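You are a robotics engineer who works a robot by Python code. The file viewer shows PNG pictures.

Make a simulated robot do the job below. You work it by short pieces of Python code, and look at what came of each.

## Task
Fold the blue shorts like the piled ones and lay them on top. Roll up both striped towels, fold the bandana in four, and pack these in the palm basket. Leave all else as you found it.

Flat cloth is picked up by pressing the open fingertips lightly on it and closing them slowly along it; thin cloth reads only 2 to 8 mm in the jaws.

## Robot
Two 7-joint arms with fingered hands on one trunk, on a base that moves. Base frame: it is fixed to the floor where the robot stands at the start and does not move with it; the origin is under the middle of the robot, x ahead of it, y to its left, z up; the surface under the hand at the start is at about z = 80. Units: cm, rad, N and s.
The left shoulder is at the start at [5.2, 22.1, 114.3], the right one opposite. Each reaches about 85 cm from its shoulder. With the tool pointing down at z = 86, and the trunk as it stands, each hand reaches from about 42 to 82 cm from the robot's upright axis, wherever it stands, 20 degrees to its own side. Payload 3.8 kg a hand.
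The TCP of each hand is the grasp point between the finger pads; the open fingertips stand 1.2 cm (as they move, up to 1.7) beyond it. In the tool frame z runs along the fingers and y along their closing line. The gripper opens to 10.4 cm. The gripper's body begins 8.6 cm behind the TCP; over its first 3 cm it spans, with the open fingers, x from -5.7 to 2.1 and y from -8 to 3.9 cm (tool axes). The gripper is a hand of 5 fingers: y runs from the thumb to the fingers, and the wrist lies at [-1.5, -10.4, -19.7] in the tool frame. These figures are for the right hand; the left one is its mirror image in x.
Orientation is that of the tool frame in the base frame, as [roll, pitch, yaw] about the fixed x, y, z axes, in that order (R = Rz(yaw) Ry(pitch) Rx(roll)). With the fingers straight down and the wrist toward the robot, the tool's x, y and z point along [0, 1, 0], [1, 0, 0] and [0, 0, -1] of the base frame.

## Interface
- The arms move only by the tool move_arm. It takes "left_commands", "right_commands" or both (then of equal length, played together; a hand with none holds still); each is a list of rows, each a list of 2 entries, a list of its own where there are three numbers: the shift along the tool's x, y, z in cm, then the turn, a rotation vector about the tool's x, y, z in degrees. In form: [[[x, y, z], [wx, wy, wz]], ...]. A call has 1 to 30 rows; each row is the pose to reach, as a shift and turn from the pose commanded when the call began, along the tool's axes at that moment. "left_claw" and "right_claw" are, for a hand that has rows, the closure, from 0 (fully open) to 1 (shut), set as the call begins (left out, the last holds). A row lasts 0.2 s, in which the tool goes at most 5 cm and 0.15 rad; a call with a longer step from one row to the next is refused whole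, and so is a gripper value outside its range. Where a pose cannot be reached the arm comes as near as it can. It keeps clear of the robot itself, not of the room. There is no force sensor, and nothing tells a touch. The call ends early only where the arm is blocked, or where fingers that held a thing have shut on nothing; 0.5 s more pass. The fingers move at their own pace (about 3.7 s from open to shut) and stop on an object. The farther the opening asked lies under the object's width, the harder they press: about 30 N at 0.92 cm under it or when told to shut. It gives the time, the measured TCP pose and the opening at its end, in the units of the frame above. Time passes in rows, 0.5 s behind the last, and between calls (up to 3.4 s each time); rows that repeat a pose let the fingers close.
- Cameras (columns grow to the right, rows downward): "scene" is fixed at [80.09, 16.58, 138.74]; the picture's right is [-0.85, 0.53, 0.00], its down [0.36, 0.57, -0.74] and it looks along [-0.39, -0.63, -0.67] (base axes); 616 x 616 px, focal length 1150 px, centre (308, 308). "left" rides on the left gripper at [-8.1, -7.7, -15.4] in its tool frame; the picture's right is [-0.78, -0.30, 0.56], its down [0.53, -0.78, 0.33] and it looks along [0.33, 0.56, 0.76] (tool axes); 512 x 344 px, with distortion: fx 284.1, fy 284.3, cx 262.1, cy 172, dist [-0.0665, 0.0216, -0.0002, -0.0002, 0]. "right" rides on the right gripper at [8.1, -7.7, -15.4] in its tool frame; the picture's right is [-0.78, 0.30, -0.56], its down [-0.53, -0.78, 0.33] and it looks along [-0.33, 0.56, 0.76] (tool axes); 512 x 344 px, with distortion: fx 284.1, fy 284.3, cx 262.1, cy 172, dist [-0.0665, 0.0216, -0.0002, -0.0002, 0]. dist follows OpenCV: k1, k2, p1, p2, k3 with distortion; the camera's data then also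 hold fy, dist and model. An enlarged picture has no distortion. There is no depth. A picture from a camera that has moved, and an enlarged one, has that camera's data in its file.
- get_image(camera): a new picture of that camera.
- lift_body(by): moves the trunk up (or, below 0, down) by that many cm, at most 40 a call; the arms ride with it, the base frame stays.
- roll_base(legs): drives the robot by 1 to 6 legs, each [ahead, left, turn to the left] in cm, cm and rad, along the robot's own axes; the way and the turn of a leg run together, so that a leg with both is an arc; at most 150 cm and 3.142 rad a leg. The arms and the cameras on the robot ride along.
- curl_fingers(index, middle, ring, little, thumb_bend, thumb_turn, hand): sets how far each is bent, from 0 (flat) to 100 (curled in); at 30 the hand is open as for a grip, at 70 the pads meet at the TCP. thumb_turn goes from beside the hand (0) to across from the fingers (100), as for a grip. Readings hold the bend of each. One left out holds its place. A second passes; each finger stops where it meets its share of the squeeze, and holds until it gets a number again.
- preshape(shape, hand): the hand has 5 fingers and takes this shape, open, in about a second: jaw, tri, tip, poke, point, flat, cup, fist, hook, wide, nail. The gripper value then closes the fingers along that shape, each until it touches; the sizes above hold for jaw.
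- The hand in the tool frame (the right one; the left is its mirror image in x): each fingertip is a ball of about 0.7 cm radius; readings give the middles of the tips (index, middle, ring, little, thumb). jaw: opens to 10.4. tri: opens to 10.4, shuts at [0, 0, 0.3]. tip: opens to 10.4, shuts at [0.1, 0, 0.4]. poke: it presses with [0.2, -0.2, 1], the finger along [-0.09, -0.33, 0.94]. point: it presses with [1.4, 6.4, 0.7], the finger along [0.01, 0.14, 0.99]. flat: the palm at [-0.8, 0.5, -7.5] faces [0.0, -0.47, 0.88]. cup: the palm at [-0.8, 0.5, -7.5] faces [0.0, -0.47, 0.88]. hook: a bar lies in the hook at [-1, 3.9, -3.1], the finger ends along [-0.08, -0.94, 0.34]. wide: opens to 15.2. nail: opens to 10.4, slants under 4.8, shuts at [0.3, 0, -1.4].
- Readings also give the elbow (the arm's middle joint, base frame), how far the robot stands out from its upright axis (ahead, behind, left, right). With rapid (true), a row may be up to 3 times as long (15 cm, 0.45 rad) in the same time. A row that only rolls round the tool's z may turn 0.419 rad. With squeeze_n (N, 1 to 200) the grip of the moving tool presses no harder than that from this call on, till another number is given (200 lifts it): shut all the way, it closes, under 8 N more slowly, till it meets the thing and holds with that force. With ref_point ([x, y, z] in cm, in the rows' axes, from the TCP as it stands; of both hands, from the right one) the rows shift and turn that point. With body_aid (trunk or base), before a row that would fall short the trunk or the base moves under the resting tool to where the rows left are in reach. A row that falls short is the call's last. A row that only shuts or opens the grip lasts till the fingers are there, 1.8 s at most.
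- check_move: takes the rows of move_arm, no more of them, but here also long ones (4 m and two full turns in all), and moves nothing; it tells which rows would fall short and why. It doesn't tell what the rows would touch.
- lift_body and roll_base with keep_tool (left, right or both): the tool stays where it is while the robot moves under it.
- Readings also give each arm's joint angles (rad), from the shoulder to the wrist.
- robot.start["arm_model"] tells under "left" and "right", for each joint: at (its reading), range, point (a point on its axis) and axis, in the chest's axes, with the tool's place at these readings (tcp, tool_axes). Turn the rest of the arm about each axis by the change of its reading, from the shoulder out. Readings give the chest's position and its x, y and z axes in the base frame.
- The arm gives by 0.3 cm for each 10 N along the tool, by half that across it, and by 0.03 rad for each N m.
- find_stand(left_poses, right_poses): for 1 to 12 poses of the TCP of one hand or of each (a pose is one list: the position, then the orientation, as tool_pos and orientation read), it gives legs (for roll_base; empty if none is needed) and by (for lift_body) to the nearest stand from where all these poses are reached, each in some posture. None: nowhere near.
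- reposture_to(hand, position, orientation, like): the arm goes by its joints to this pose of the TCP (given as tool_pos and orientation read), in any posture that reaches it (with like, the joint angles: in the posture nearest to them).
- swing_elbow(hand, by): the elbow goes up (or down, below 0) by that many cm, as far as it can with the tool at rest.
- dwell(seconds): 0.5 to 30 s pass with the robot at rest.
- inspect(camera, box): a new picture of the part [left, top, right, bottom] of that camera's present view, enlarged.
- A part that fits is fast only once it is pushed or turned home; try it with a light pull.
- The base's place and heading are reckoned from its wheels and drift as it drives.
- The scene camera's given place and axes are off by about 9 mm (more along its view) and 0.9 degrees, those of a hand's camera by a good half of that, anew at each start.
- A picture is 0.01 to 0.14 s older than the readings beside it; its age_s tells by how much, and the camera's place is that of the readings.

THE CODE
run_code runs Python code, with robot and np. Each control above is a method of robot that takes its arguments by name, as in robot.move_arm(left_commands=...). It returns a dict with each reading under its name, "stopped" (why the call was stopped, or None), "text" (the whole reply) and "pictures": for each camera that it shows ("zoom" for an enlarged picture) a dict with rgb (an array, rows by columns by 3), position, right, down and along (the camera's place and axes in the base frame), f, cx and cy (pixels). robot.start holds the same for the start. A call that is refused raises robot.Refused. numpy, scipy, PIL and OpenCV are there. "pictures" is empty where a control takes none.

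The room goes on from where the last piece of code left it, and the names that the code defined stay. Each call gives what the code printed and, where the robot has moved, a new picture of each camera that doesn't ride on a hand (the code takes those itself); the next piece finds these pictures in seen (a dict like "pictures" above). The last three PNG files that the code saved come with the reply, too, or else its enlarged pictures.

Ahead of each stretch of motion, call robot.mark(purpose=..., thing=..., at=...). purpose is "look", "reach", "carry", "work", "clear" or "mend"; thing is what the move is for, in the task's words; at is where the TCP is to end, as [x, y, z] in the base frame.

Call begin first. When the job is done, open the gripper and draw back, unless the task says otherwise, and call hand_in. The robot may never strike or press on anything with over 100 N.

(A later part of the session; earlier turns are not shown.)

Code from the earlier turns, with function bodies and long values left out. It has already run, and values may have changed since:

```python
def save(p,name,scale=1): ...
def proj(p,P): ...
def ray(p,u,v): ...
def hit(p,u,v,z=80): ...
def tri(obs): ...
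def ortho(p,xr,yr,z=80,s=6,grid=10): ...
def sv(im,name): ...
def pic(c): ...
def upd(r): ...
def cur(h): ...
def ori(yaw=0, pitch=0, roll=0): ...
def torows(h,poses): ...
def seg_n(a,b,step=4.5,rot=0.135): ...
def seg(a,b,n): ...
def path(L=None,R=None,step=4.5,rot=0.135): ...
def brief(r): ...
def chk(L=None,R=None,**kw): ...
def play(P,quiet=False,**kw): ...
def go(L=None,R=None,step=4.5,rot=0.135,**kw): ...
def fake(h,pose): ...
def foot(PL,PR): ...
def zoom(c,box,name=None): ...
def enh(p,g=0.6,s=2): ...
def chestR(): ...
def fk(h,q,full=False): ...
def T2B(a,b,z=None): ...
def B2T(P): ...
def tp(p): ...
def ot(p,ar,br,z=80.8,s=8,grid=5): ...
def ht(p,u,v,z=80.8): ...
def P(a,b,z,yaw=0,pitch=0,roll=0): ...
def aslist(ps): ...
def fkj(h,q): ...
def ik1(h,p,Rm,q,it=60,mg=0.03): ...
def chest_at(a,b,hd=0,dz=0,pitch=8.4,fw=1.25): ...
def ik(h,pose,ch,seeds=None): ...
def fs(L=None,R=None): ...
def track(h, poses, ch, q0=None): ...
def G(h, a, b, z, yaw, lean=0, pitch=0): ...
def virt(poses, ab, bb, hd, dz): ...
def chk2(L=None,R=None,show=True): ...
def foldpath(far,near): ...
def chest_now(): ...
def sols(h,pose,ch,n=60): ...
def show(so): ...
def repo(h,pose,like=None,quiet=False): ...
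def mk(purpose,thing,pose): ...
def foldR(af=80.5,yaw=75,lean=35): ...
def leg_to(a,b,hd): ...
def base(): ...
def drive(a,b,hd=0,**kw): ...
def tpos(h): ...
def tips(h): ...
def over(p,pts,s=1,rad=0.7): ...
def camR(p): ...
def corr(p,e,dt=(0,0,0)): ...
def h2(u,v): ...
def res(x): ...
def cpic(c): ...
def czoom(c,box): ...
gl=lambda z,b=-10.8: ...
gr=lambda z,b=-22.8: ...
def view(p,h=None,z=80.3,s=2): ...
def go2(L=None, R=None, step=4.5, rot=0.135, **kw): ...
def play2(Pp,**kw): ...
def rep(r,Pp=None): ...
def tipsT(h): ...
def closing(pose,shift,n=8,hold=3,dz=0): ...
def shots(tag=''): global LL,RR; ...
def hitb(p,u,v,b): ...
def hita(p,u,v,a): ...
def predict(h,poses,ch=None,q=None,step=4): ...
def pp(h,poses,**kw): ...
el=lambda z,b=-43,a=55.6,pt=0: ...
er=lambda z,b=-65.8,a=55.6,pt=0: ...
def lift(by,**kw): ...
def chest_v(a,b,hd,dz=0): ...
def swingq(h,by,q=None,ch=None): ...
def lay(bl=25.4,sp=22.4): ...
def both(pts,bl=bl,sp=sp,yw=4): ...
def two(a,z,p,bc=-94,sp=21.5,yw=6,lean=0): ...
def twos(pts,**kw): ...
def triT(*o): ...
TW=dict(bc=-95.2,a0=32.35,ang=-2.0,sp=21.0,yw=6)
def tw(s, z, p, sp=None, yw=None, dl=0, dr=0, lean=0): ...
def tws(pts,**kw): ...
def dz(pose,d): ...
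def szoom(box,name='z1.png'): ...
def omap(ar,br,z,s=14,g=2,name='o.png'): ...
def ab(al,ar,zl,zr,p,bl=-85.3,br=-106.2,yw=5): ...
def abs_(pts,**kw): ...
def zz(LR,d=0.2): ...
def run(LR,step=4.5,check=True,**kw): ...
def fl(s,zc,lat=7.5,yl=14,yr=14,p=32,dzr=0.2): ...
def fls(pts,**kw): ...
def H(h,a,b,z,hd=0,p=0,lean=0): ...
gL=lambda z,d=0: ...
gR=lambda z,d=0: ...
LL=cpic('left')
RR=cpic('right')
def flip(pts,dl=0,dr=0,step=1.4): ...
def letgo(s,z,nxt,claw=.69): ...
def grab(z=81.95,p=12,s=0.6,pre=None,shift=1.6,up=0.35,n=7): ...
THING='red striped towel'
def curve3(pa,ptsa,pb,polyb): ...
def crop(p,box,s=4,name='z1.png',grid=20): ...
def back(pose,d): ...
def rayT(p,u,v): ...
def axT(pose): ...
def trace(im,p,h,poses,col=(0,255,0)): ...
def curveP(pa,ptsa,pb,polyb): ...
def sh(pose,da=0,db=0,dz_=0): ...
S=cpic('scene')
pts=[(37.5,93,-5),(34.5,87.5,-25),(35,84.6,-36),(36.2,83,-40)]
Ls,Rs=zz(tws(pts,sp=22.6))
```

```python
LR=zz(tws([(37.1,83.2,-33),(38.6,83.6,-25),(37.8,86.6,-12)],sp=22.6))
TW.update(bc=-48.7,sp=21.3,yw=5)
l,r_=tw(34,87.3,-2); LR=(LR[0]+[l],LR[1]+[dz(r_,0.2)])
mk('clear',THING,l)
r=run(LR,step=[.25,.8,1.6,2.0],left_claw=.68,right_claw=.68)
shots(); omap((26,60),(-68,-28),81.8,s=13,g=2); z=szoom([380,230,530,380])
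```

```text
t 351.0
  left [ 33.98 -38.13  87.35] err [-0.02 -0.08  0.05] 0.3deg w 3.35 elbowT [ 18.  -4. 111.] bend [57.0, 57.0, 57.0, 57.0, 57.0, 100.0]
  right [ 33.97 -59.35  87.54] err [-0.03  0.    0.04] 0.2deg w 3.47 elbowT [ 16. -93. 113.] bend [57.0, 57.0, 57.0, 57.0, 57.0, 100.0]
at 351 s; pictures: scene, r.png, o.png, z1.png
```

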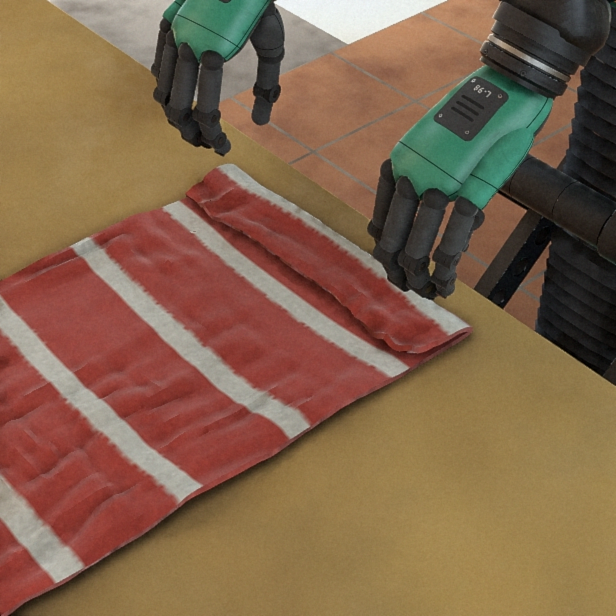

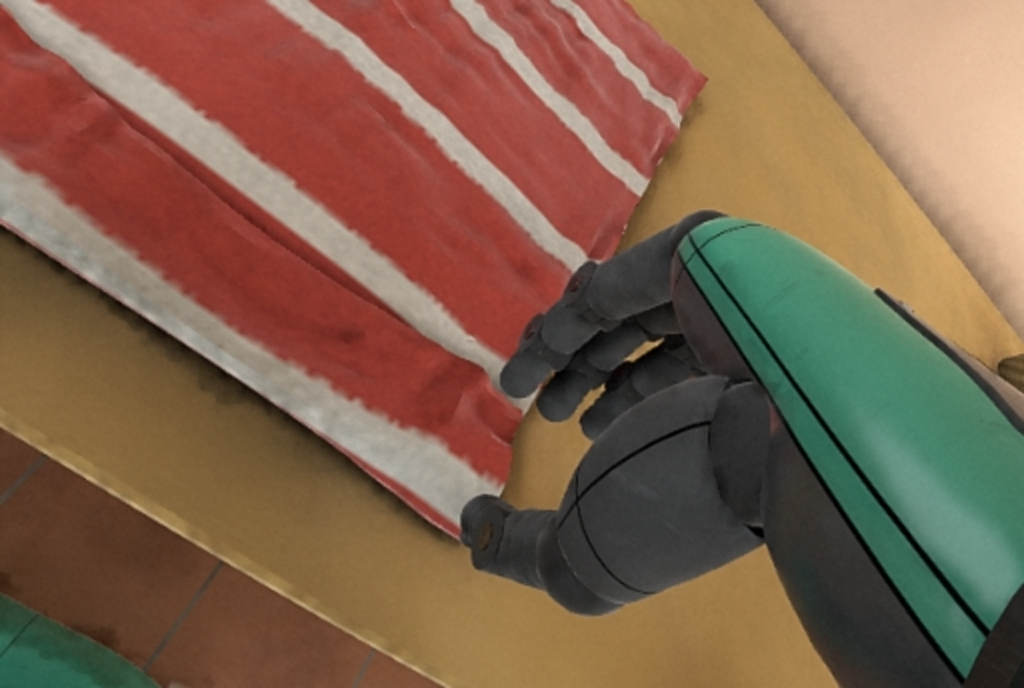

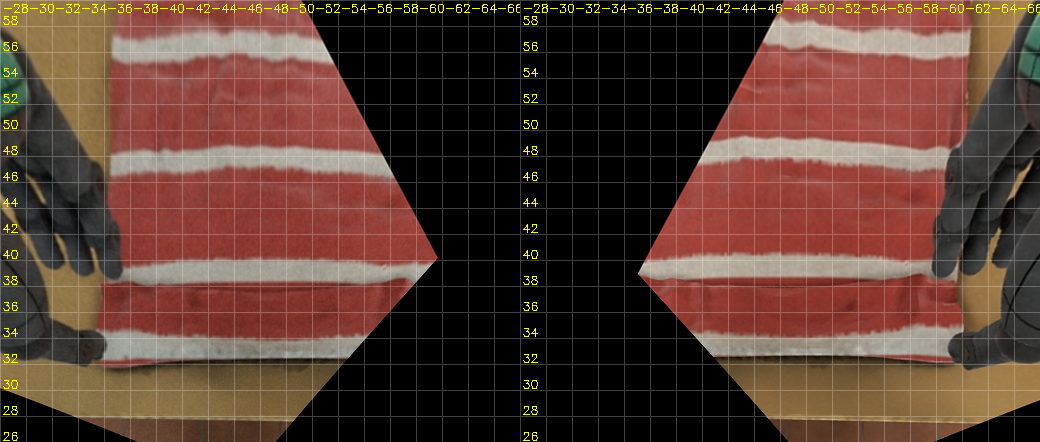

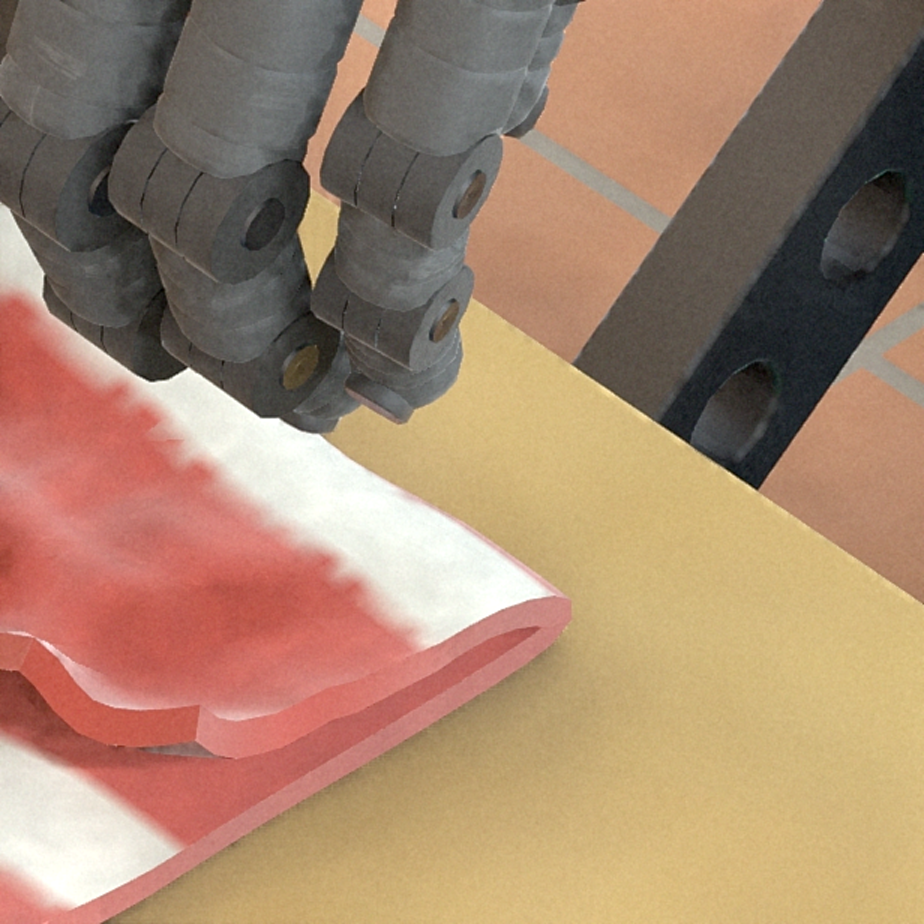

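```python
TW.update(a0=32.3,ang=0,bc=-48.7)
def grab(z=81.95,p=12,s=0.6,pre=None,shift=1.6,up=0.35,n=7,z0=85.5):
    pts=(pre or [])+[(s,z0,p),(s,z+0.9,p),(s,z,p)]
    LR=zz(tws(pts),0.25)
    mk('reach',THING,LR[0][-1])
    run(LR,step=[3]*(len(pts)-2)+[1.6,0.6])
    l,r_=LR[0][-1],LR[1][-1]
    return play2({'left':closing(l,shift,n,1,up),'right':closing(r_,shift,n,1,up)},left_claw=1,right_claw=1)
r=grab(z=81.55,p=3,s=0.55,shift=1.3,up=0.1,n=6,z0=84.5)
shots(); z=szoom([380,230,530,380])
```

```text
t 352.7
  left [ 32.94 -38.11  81.74] err [ 0.09 -0.06  0.19] 0.5deg w 3.37 elbowT [ 17.  -4. 109.] bend [57.0, 58.0, 57.0, 57.0, 57.0, 100.0]
  right [ 32.89 -59.3   82.08] err [0.04 0.05 0.28] 0.6deg w 3.49 elbowT [ 15. -93. 110.] bend [58.0, 58.0, 57.0, 57.0, 57.0, 100.0]
t 354.7
  left [ 34.22 -38.28  81.92] err [ 0.08 -0.11  0.27] 0.3deg w 0.0 elbowT [ 18.  -4. 109.] bend [70.0, 71.0, 72.0, 72.0, 68.0, 100.0]
  right [ 34.17 -59.19  82.17] err [0.03 0.04 0.27] 0.3deg w 0.0 elbowT [ 16. -93. 110.] bend [71.0, 71.0, 72.0, 72.0, 70.0, 100.0]
at 355 s; pictures: scene, l.png, r.png, z1.png
```

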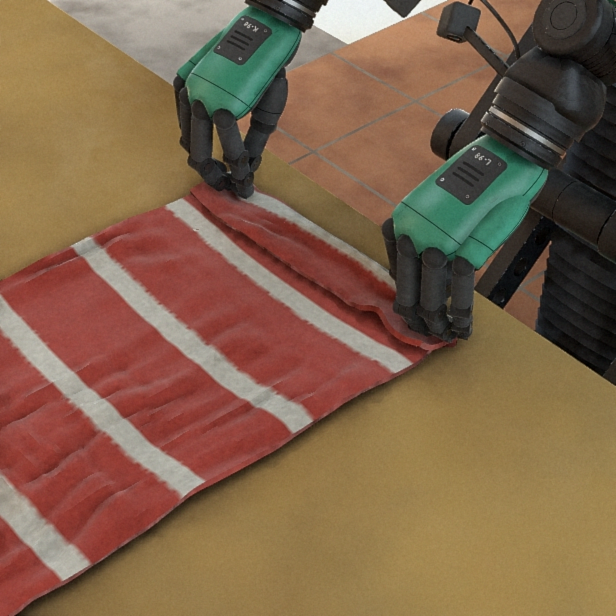

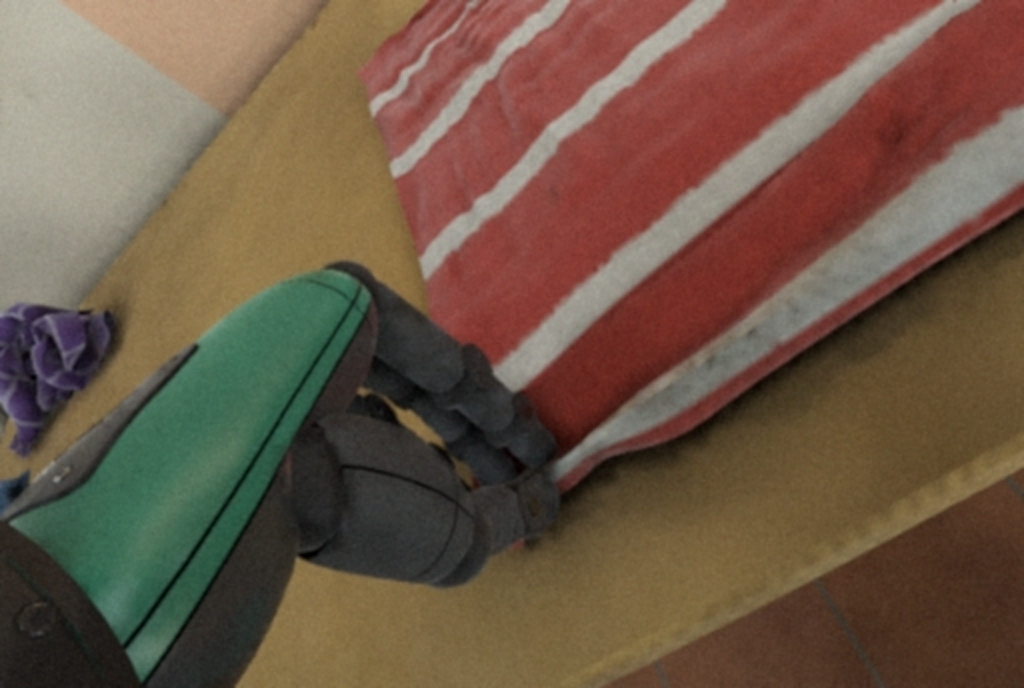

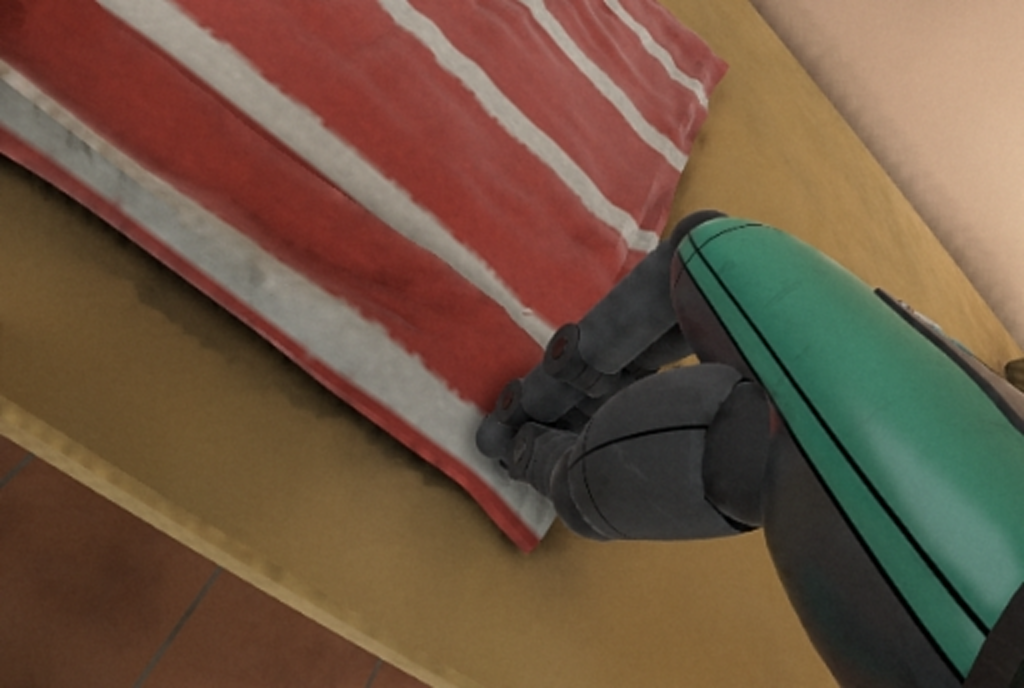

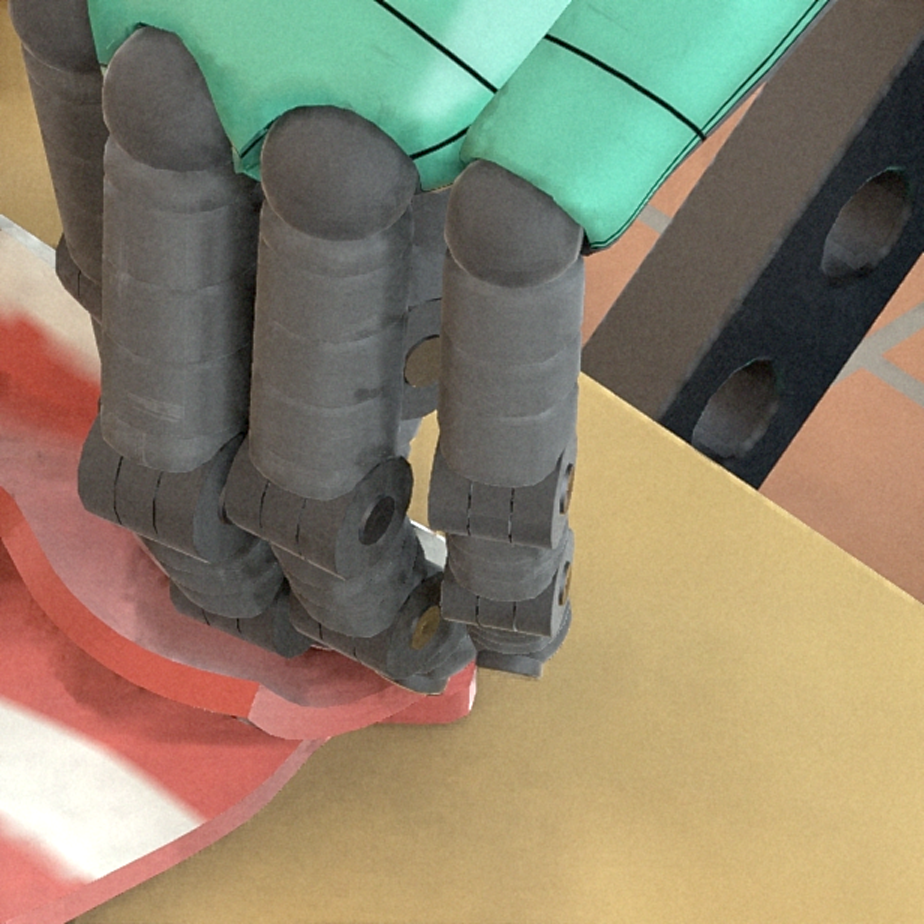

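```python
Rw=[tw(*p)[1] for p in [(1.5,83.6,5),(0.6,84.0,10),(0.6,82.4,11),(0.6,81.45,11)]]
chk2(None,Rw)
mk('mend',THING,Rw[-1])
r=run((None,Rw),step=[1.0,0.25,1.0,0.6],right_claw=.68)
RR=cpic('right'); sv(view(RR),'r.png'); print(tipsT('right'))
```

```text
every row is in reach
t 357.6
  left [ 34.11 -38.28  81.97] err [-0.03 -0.11  0.32] 0.5deg w 0.0 elbowT [ 18.  -4. 109.] bend [67.0, 72.0, 72.0, 72.0, 69.0, 100.0]
  right [ 32.74 -59.24  82.16] err [-0.16  0.11  0.71] 0.2deg w 3.4 elbowT [ 15. -93. 109.] bend [57.0, 57.0, 57.0, 57.0, 56.0, 100.0]
[[ 35.1  -58.4   82.23]
 [ 35.21 -60.11  82.28]
 [ 35.31 -61.69  82.64]
 [ 35.49 -63.3   83.91]
 [ 30.51 -59.54  81.55]]
at 358 s; pictures: scene, r.png
```

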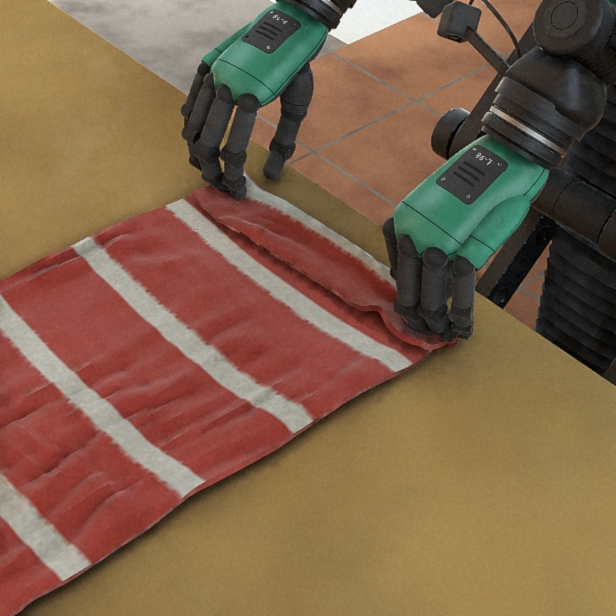

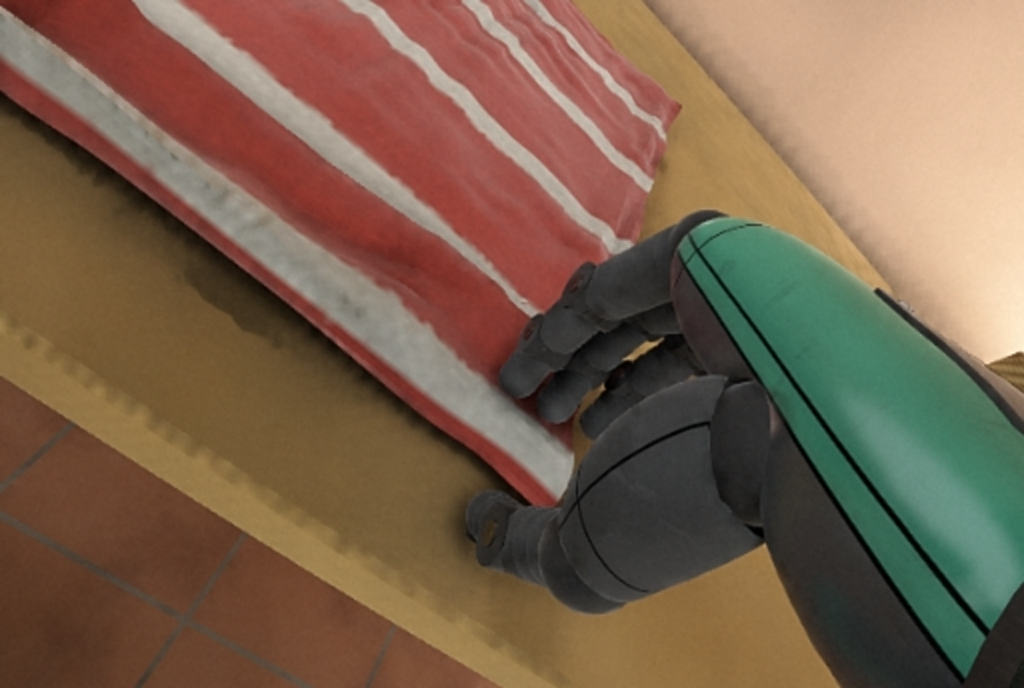

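```python
g=tw(1.2,81.55,6.5)[1]
r=run((None,[g]),step=0.5)
r=play2({'right':closing(g,1.1,6,1,0.0)},right_claw=1)
shots()
```

```text
t 358.5
  left [ 34.11 -38.29  81.96] err [-0.03 -0.12  0.31] 0.5deg w 0.0 elbowT [ 18.  -4. 109.] bend [67.0, 72.0, 72.0, 72.0, 69.0, 100.0]
  right [ 33.36 -59.26  82.05] err [-0.14  0.09  0.5 ] 0.4deg w 3.38 elbowT [ 15. -93. 110.] bend [58.0, 58.0, 57.0, 57.0, 56.0, 100.0]
t 360.4
  left [ 34.13 -38.28  81.99] err [-0.01 -0.12  0.34] 0.5deg w 0.0 elbowT [ 18.  -4. 109.] bend [67.0, 72.0, 72.0, 72.0, 69.0, 100.0]
  right [ 34.55 -59.06  82.1 ] err [-0.05  0.19  0.55] 0.6deg w 0.27 elbowT [ 16. -93. 110.] bend [70.0, 70.0, 71.0, 71.0, 68.0, 100.0]
at 360 s; pictures: scene, l.png, r.png
```

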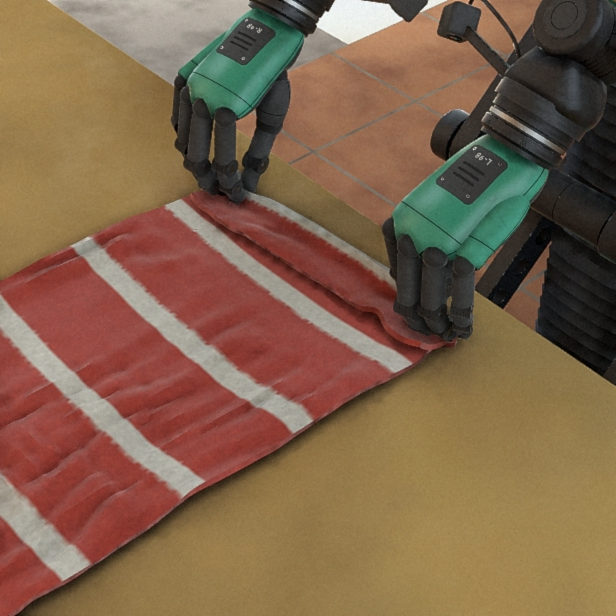

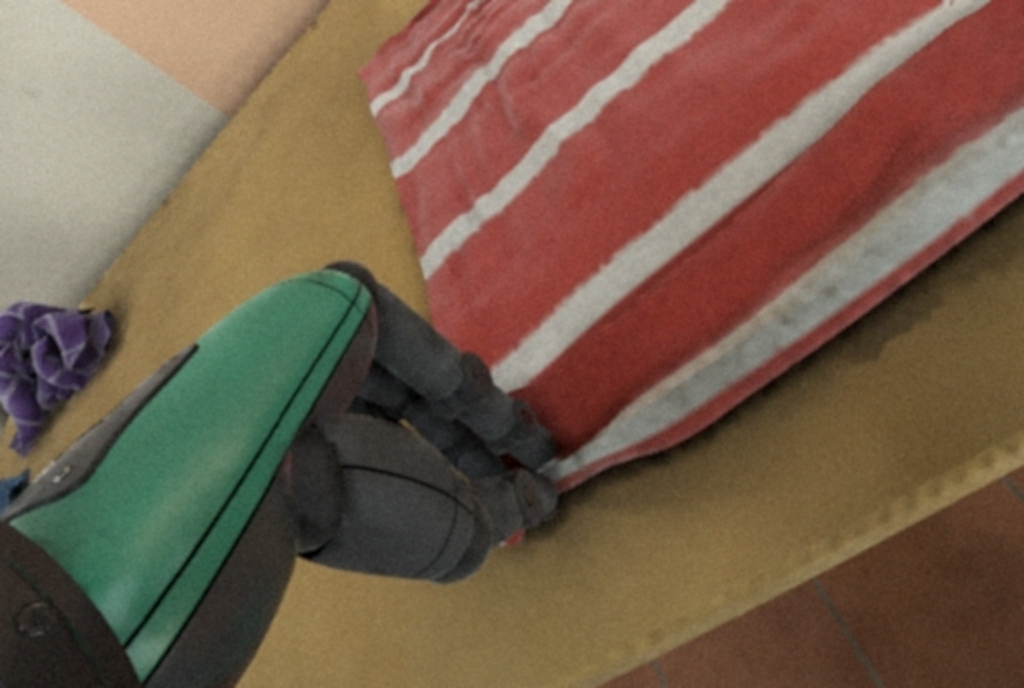

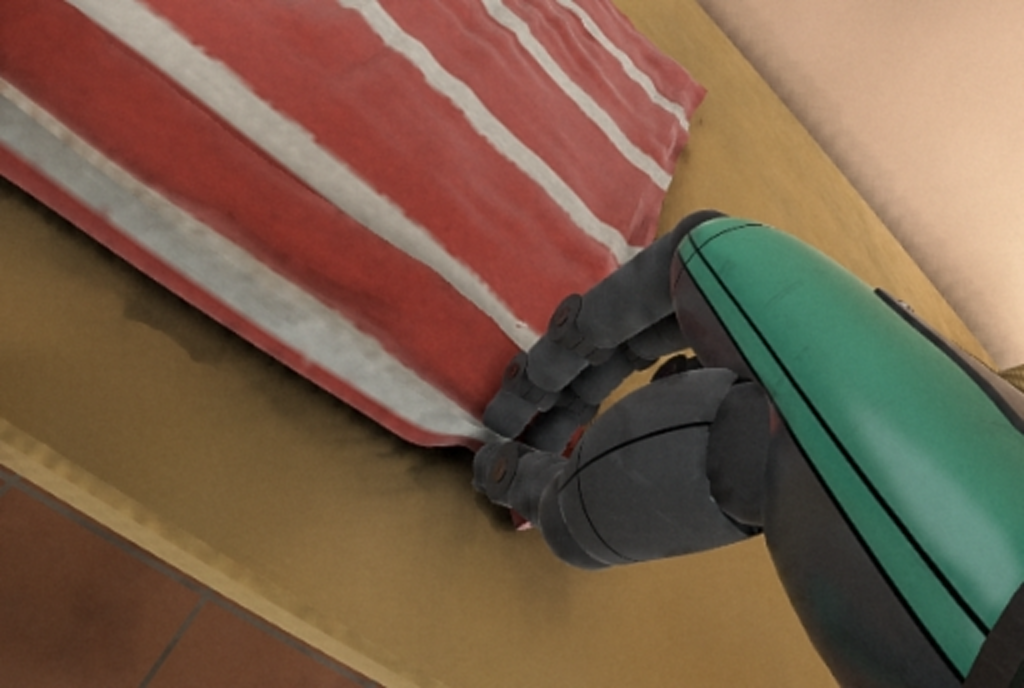

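```python
r=flip([(2.5,84,-7),(4.3,85.2,-22)],step=1.2)
shots(); z=szoom([330,180,530,380])
```

```text
t 362.0
  left [ 36.63 -38.11  85.25] err [ 0.03 -0.06  0.05] 0.3deg w 0.0 elbowT [ 21.  -6. 112.] bend [68.0, 72.0, 72.0, 72.0, 69.0, 100.0]
  right [ 36.68 -59.31  85.41] err [0.08 0.04 0.01] 0.1deg w 0.0 elbowT [ 19. -90. 113.] bend [70.0, 71.0, 71.0, 72.0, 69.0, 100.0]
at 362 s; pictures: scene, l.png, r.png, z1.png
```

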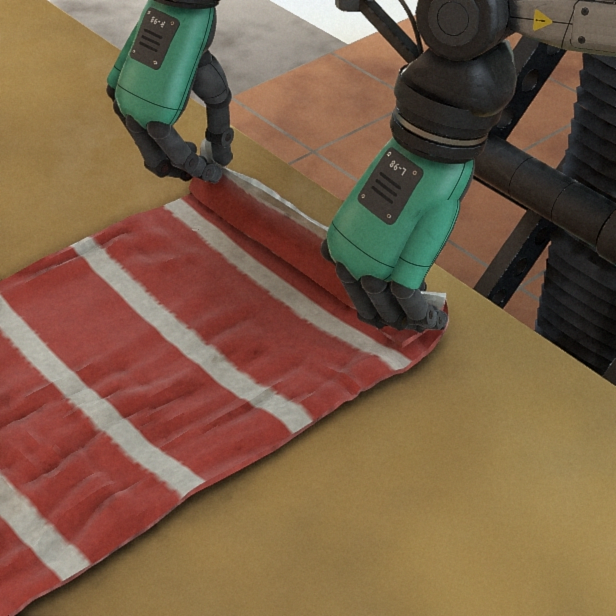

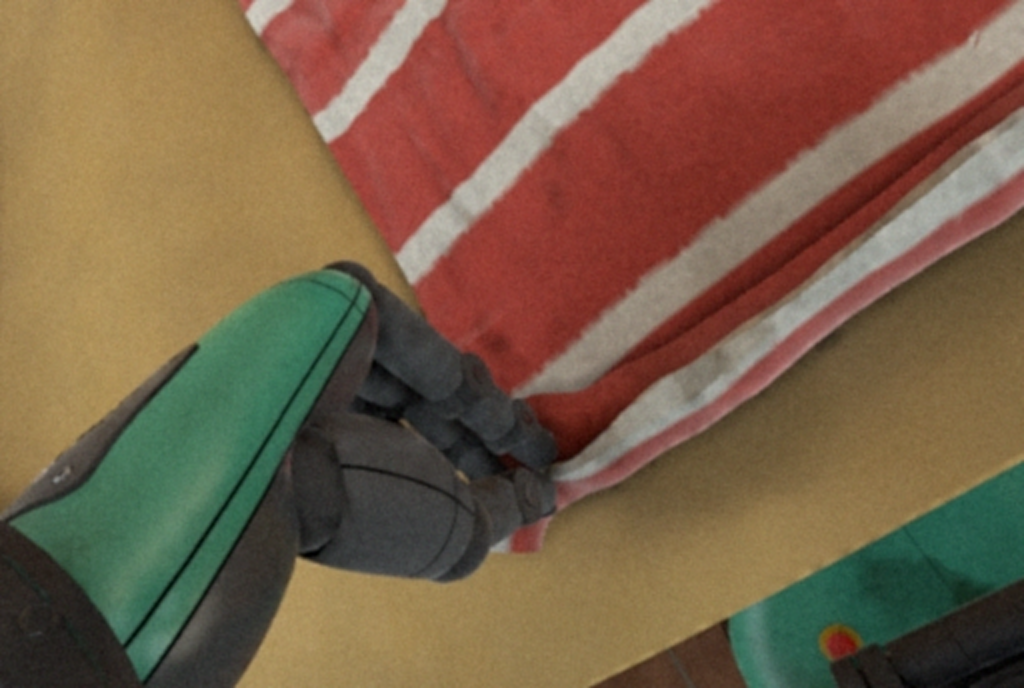

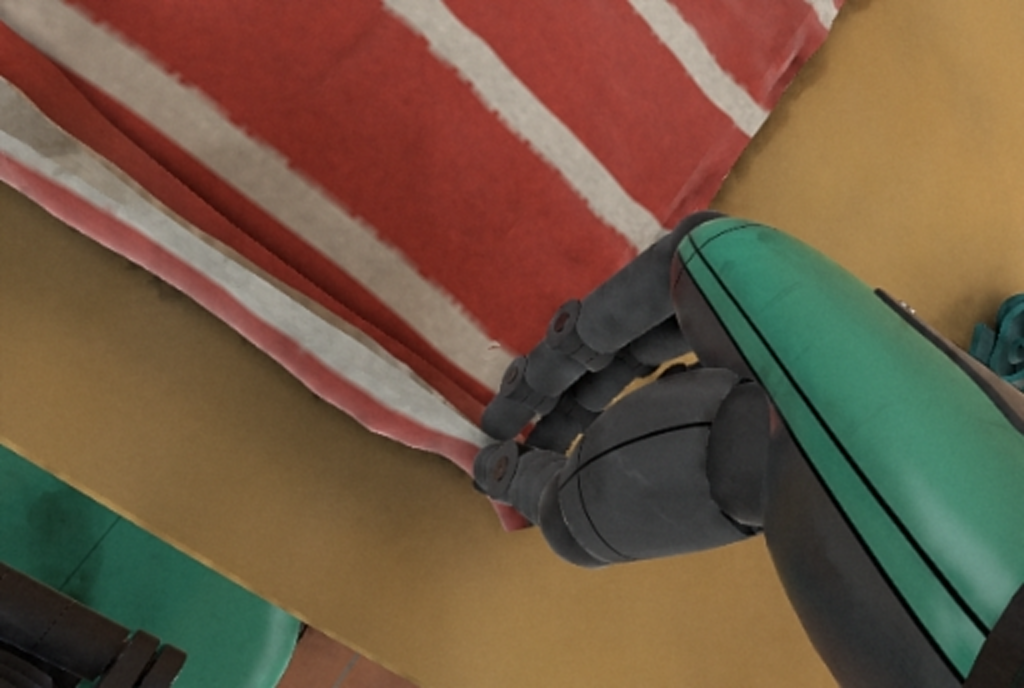

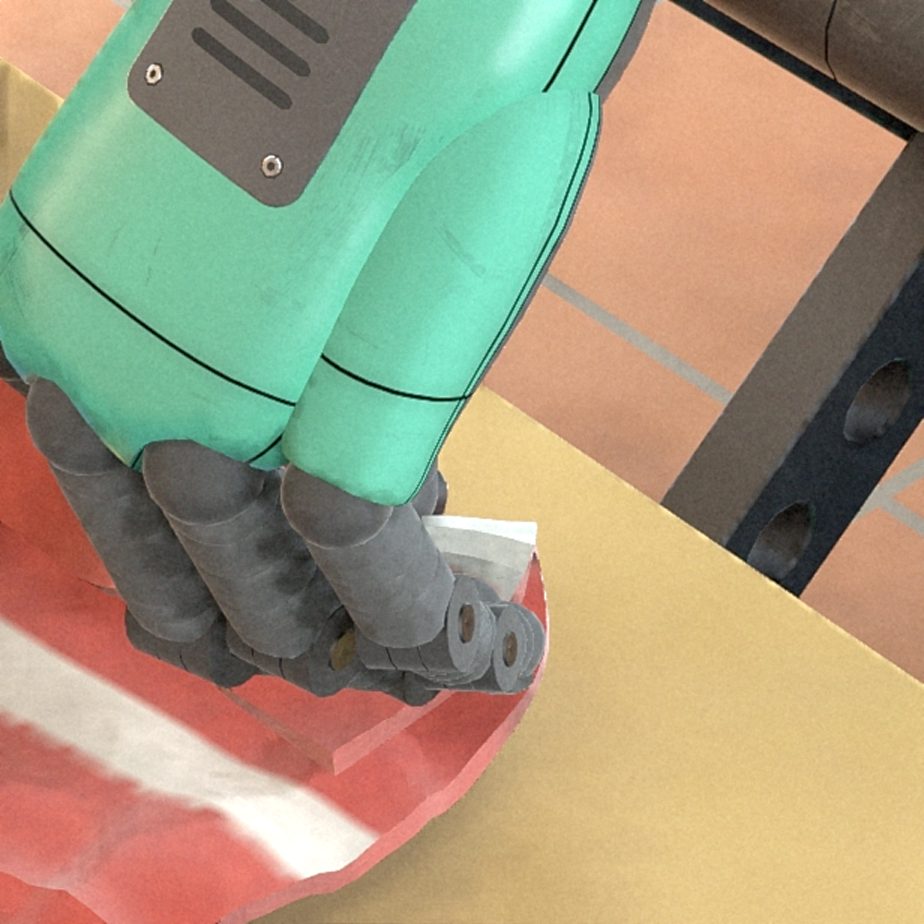

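```python
r=flip([(6.9,84.9,-34),(8.9,83.8,-39),(10.1,83.1,-40)],step=1.2)
shots(); omap((26,60),(-68,-28),81.8,s=13,g=2); z=szoom([330,230,500,400])
```

```text
t 363.9
  left [ 42.46 -38.14  83.19] err [ 0.06 -0.09  0.09] 0.2deg w 0.0 elbowT [ 25. -12. 110.] bend [68.0, 72.0, 72.0, 72.0, 69.0, 100.0]
  right [ 42.4  -59.35  83.26] err [-0.   -0.   -0.04] 0.3deg w 0.0 elbowT [ 24. -84. 111.] bend [70.0, 71.0, 72.0, 72.0, 69.0, 100.0]
at 364 s; pictures: scene, r.png, o.png, z1.png
```

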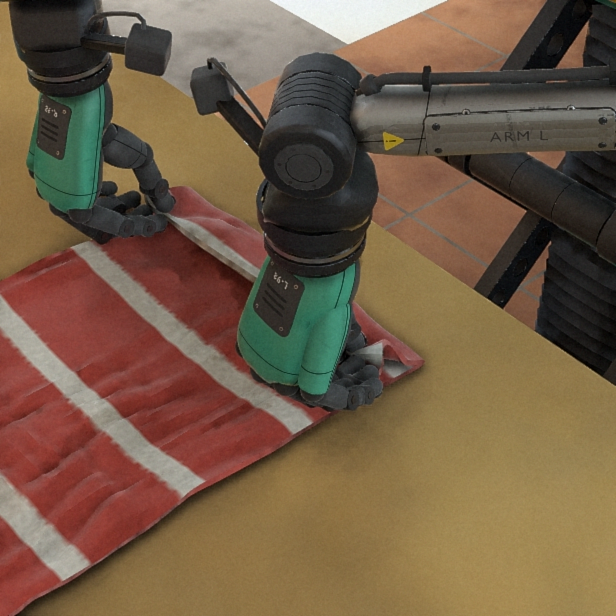

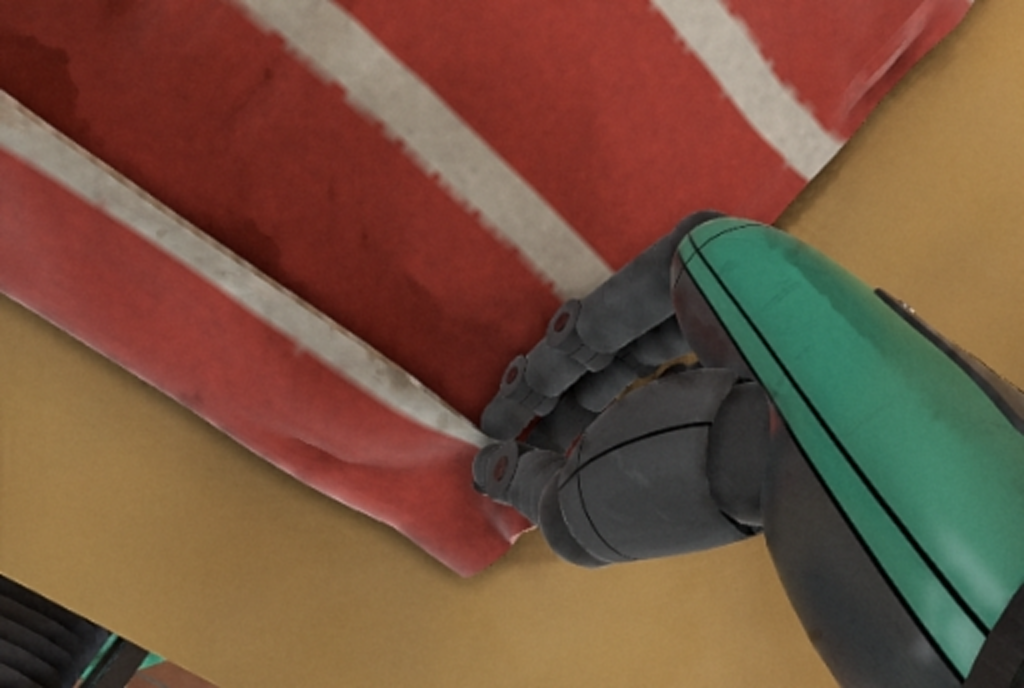

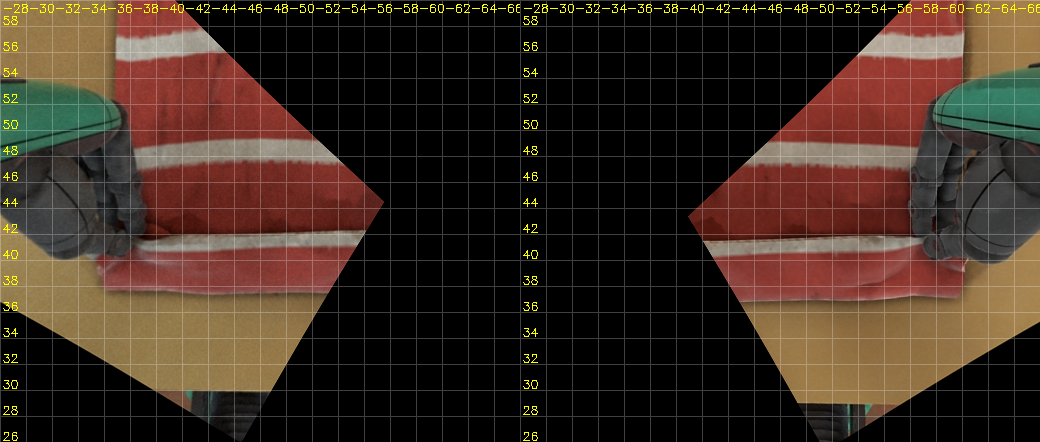

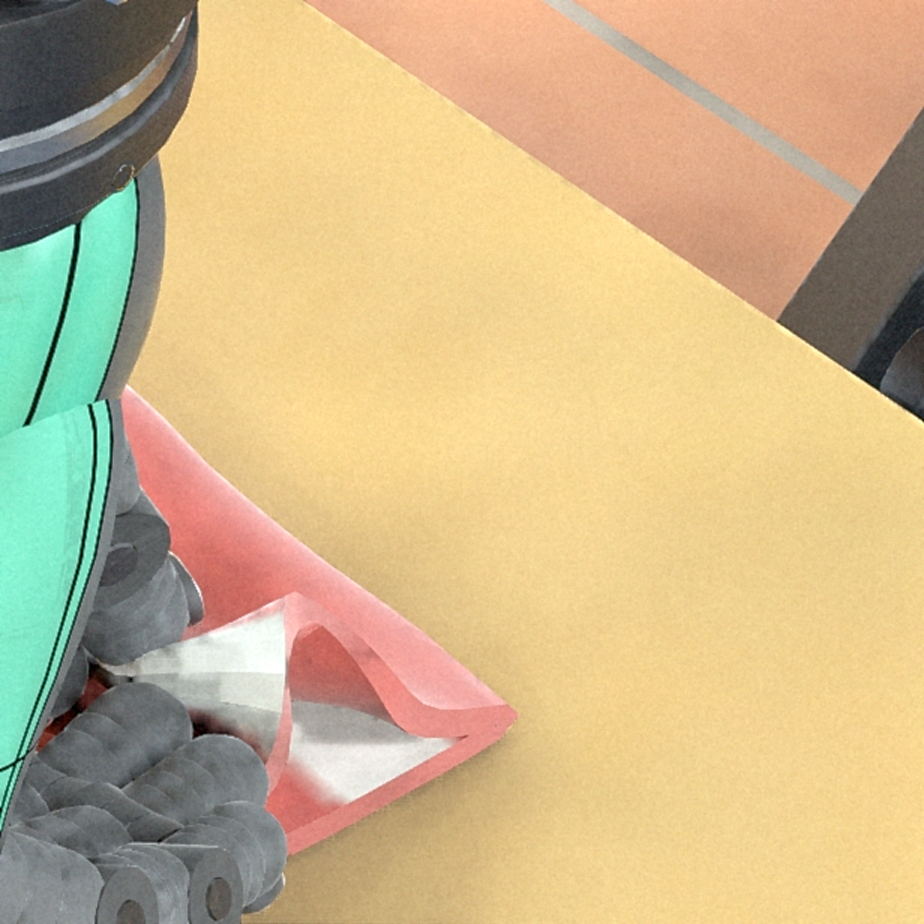

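```python
def letgo(s,z,nxt,claw=.66,zl=87.5,sl=1.8):
    LR=zz(tws([(s+0.9,z+0.2,-33),(s+2.4,z+0.6,-25),(s+1.6,z+3.6,-12)]))
    TW.update(nxt); l,r_=tw(sl,zl,3)
    LR=(LR[0]+[l],LR[1]+[dz(r_,0.2)])
    mk('clear',THING,l)
    return run(LR,step=[.25,.8,1.6,2.2],left_claw=claw,right_claw=claw)
r=letgo(10.1,83.1,dict(a0=37.4,ang=0,bc=-48.8))
shots(); omap((30,64),(-68,-28),81.8,s=13,g=2); z=szoom([330,270,470,410])
```

```text
t 366.6
  left [ 39.16 -38.17  87.54] err [-0.04 -0.02  0.04] 0.3deg w 3.67 elbowT [ 19.  -4. 112.] bend [56.0, 56.0, 56.0, 57.0, 56.0, 100.0]
  right [ 39.19 -59.49  87.72] err [-0.01 -0.04  0.02] 0.3deg w 3.64 elbowT [ 17. -92. 113.] bend [57.0, 57.0, 57.0, 57.0, 56.0, 100.0]
at 367 s; pictures: scene, r.png, o.png, z1.png
```

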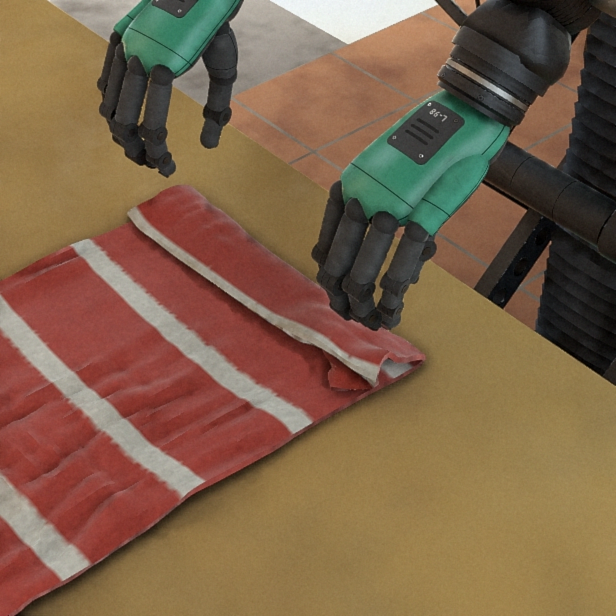

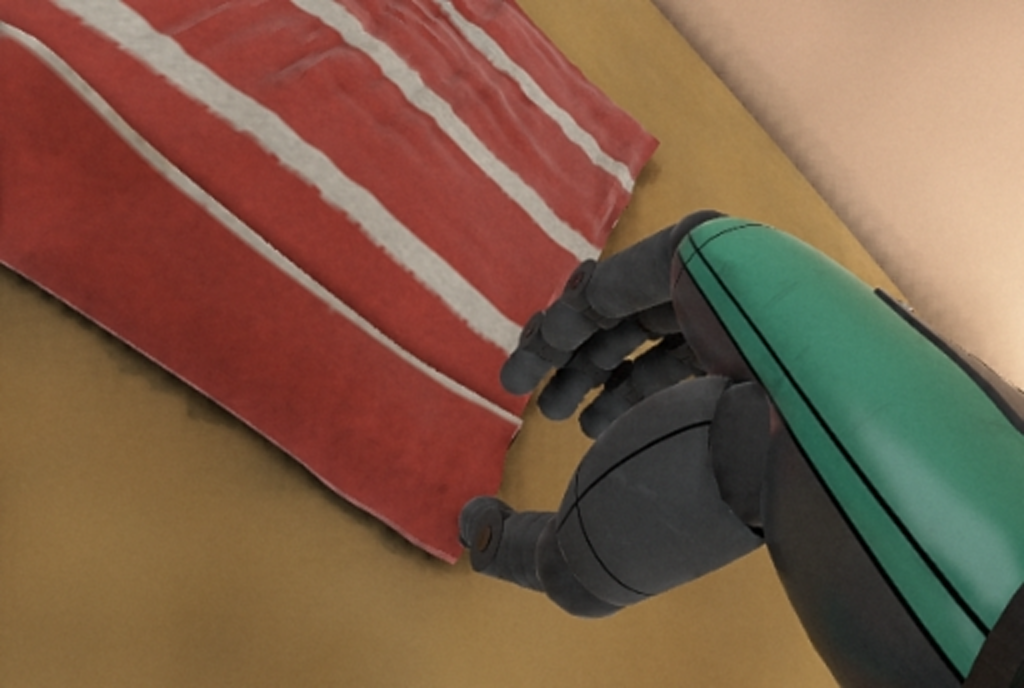

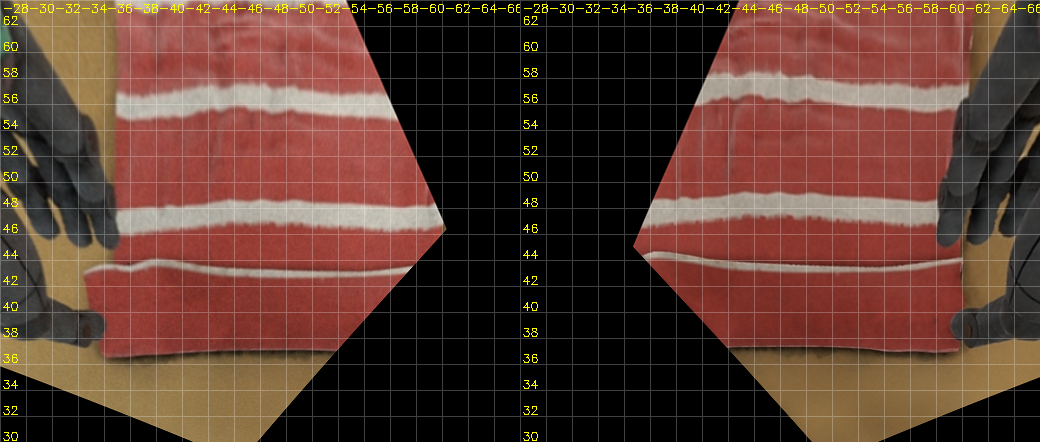

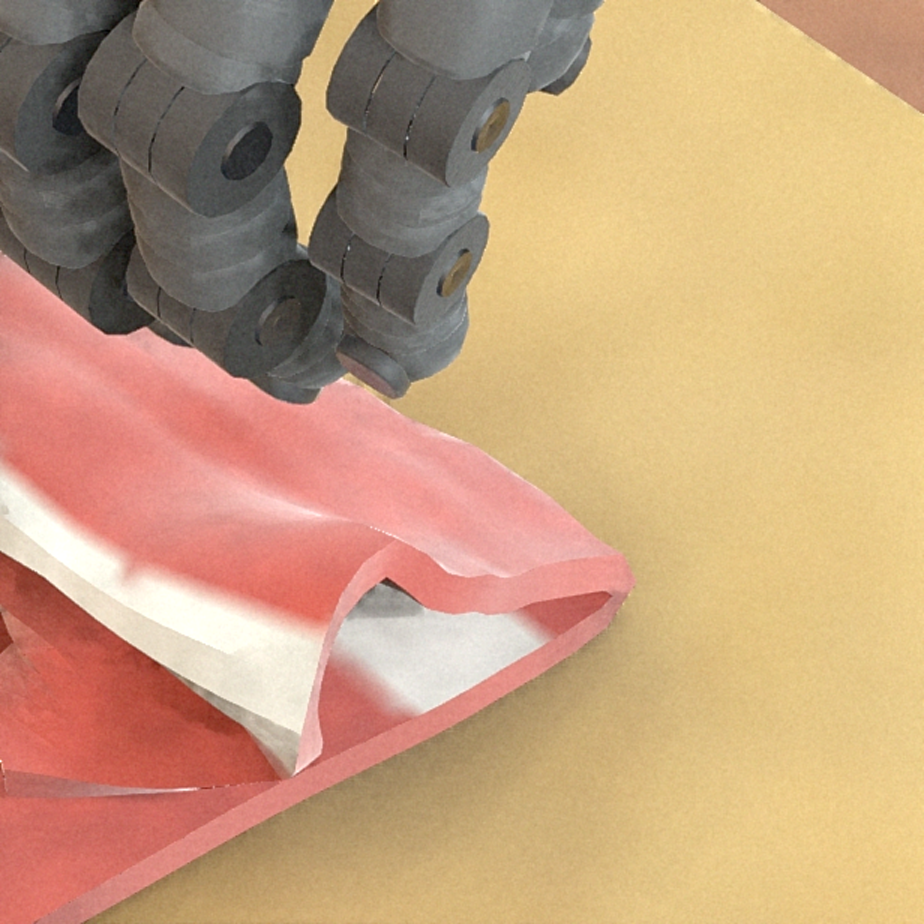

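```python
TW.update(a0=37.0,ang=0.5,bc=-48.8)
r=grab(z=81.42,p=8,s=1.05,shift=1.3,up=0.1,n=6,z0=84.8)
shots()
```

```text
t 368.1
  left [ 38.03 -38.25  81.8 ] err [ 0.08 -0.11  0.38] 0.6deg w 3.67 elbowT [ 19.  -5. 109.] bend [56.0, 56.0, 56.0, 57.0, 56.0, 100.0]
  right [ 38.16 -59.43  82.12] err [0.02 0.01 0.45] 0.7deg w 3.67 elbowT [ 17. -92. 110.] bend [57.0, 57.0, 57.0, 57.0, 56.0, 100.0]
t 370.0
  left [ 39.35 -38.3   81.95] err [ 0.1  -0.05  0.43] 0.5deg w 0.0 elbowT [ 19.  -5. 109.] bend [68.0, 71.0, 72.0, 72.0, 70.0, 100.0]
  right [ 39.58 -59.27  82.39] err [0.14 0.04 0.62] 0.7deg w 0.65 elbowT [ 17. -92. 110.] bend [67.0, 68.0, 72.0, 72.0, 64.0, 100.0]
at 371 s; pictures: scene, l.png, r.png
```

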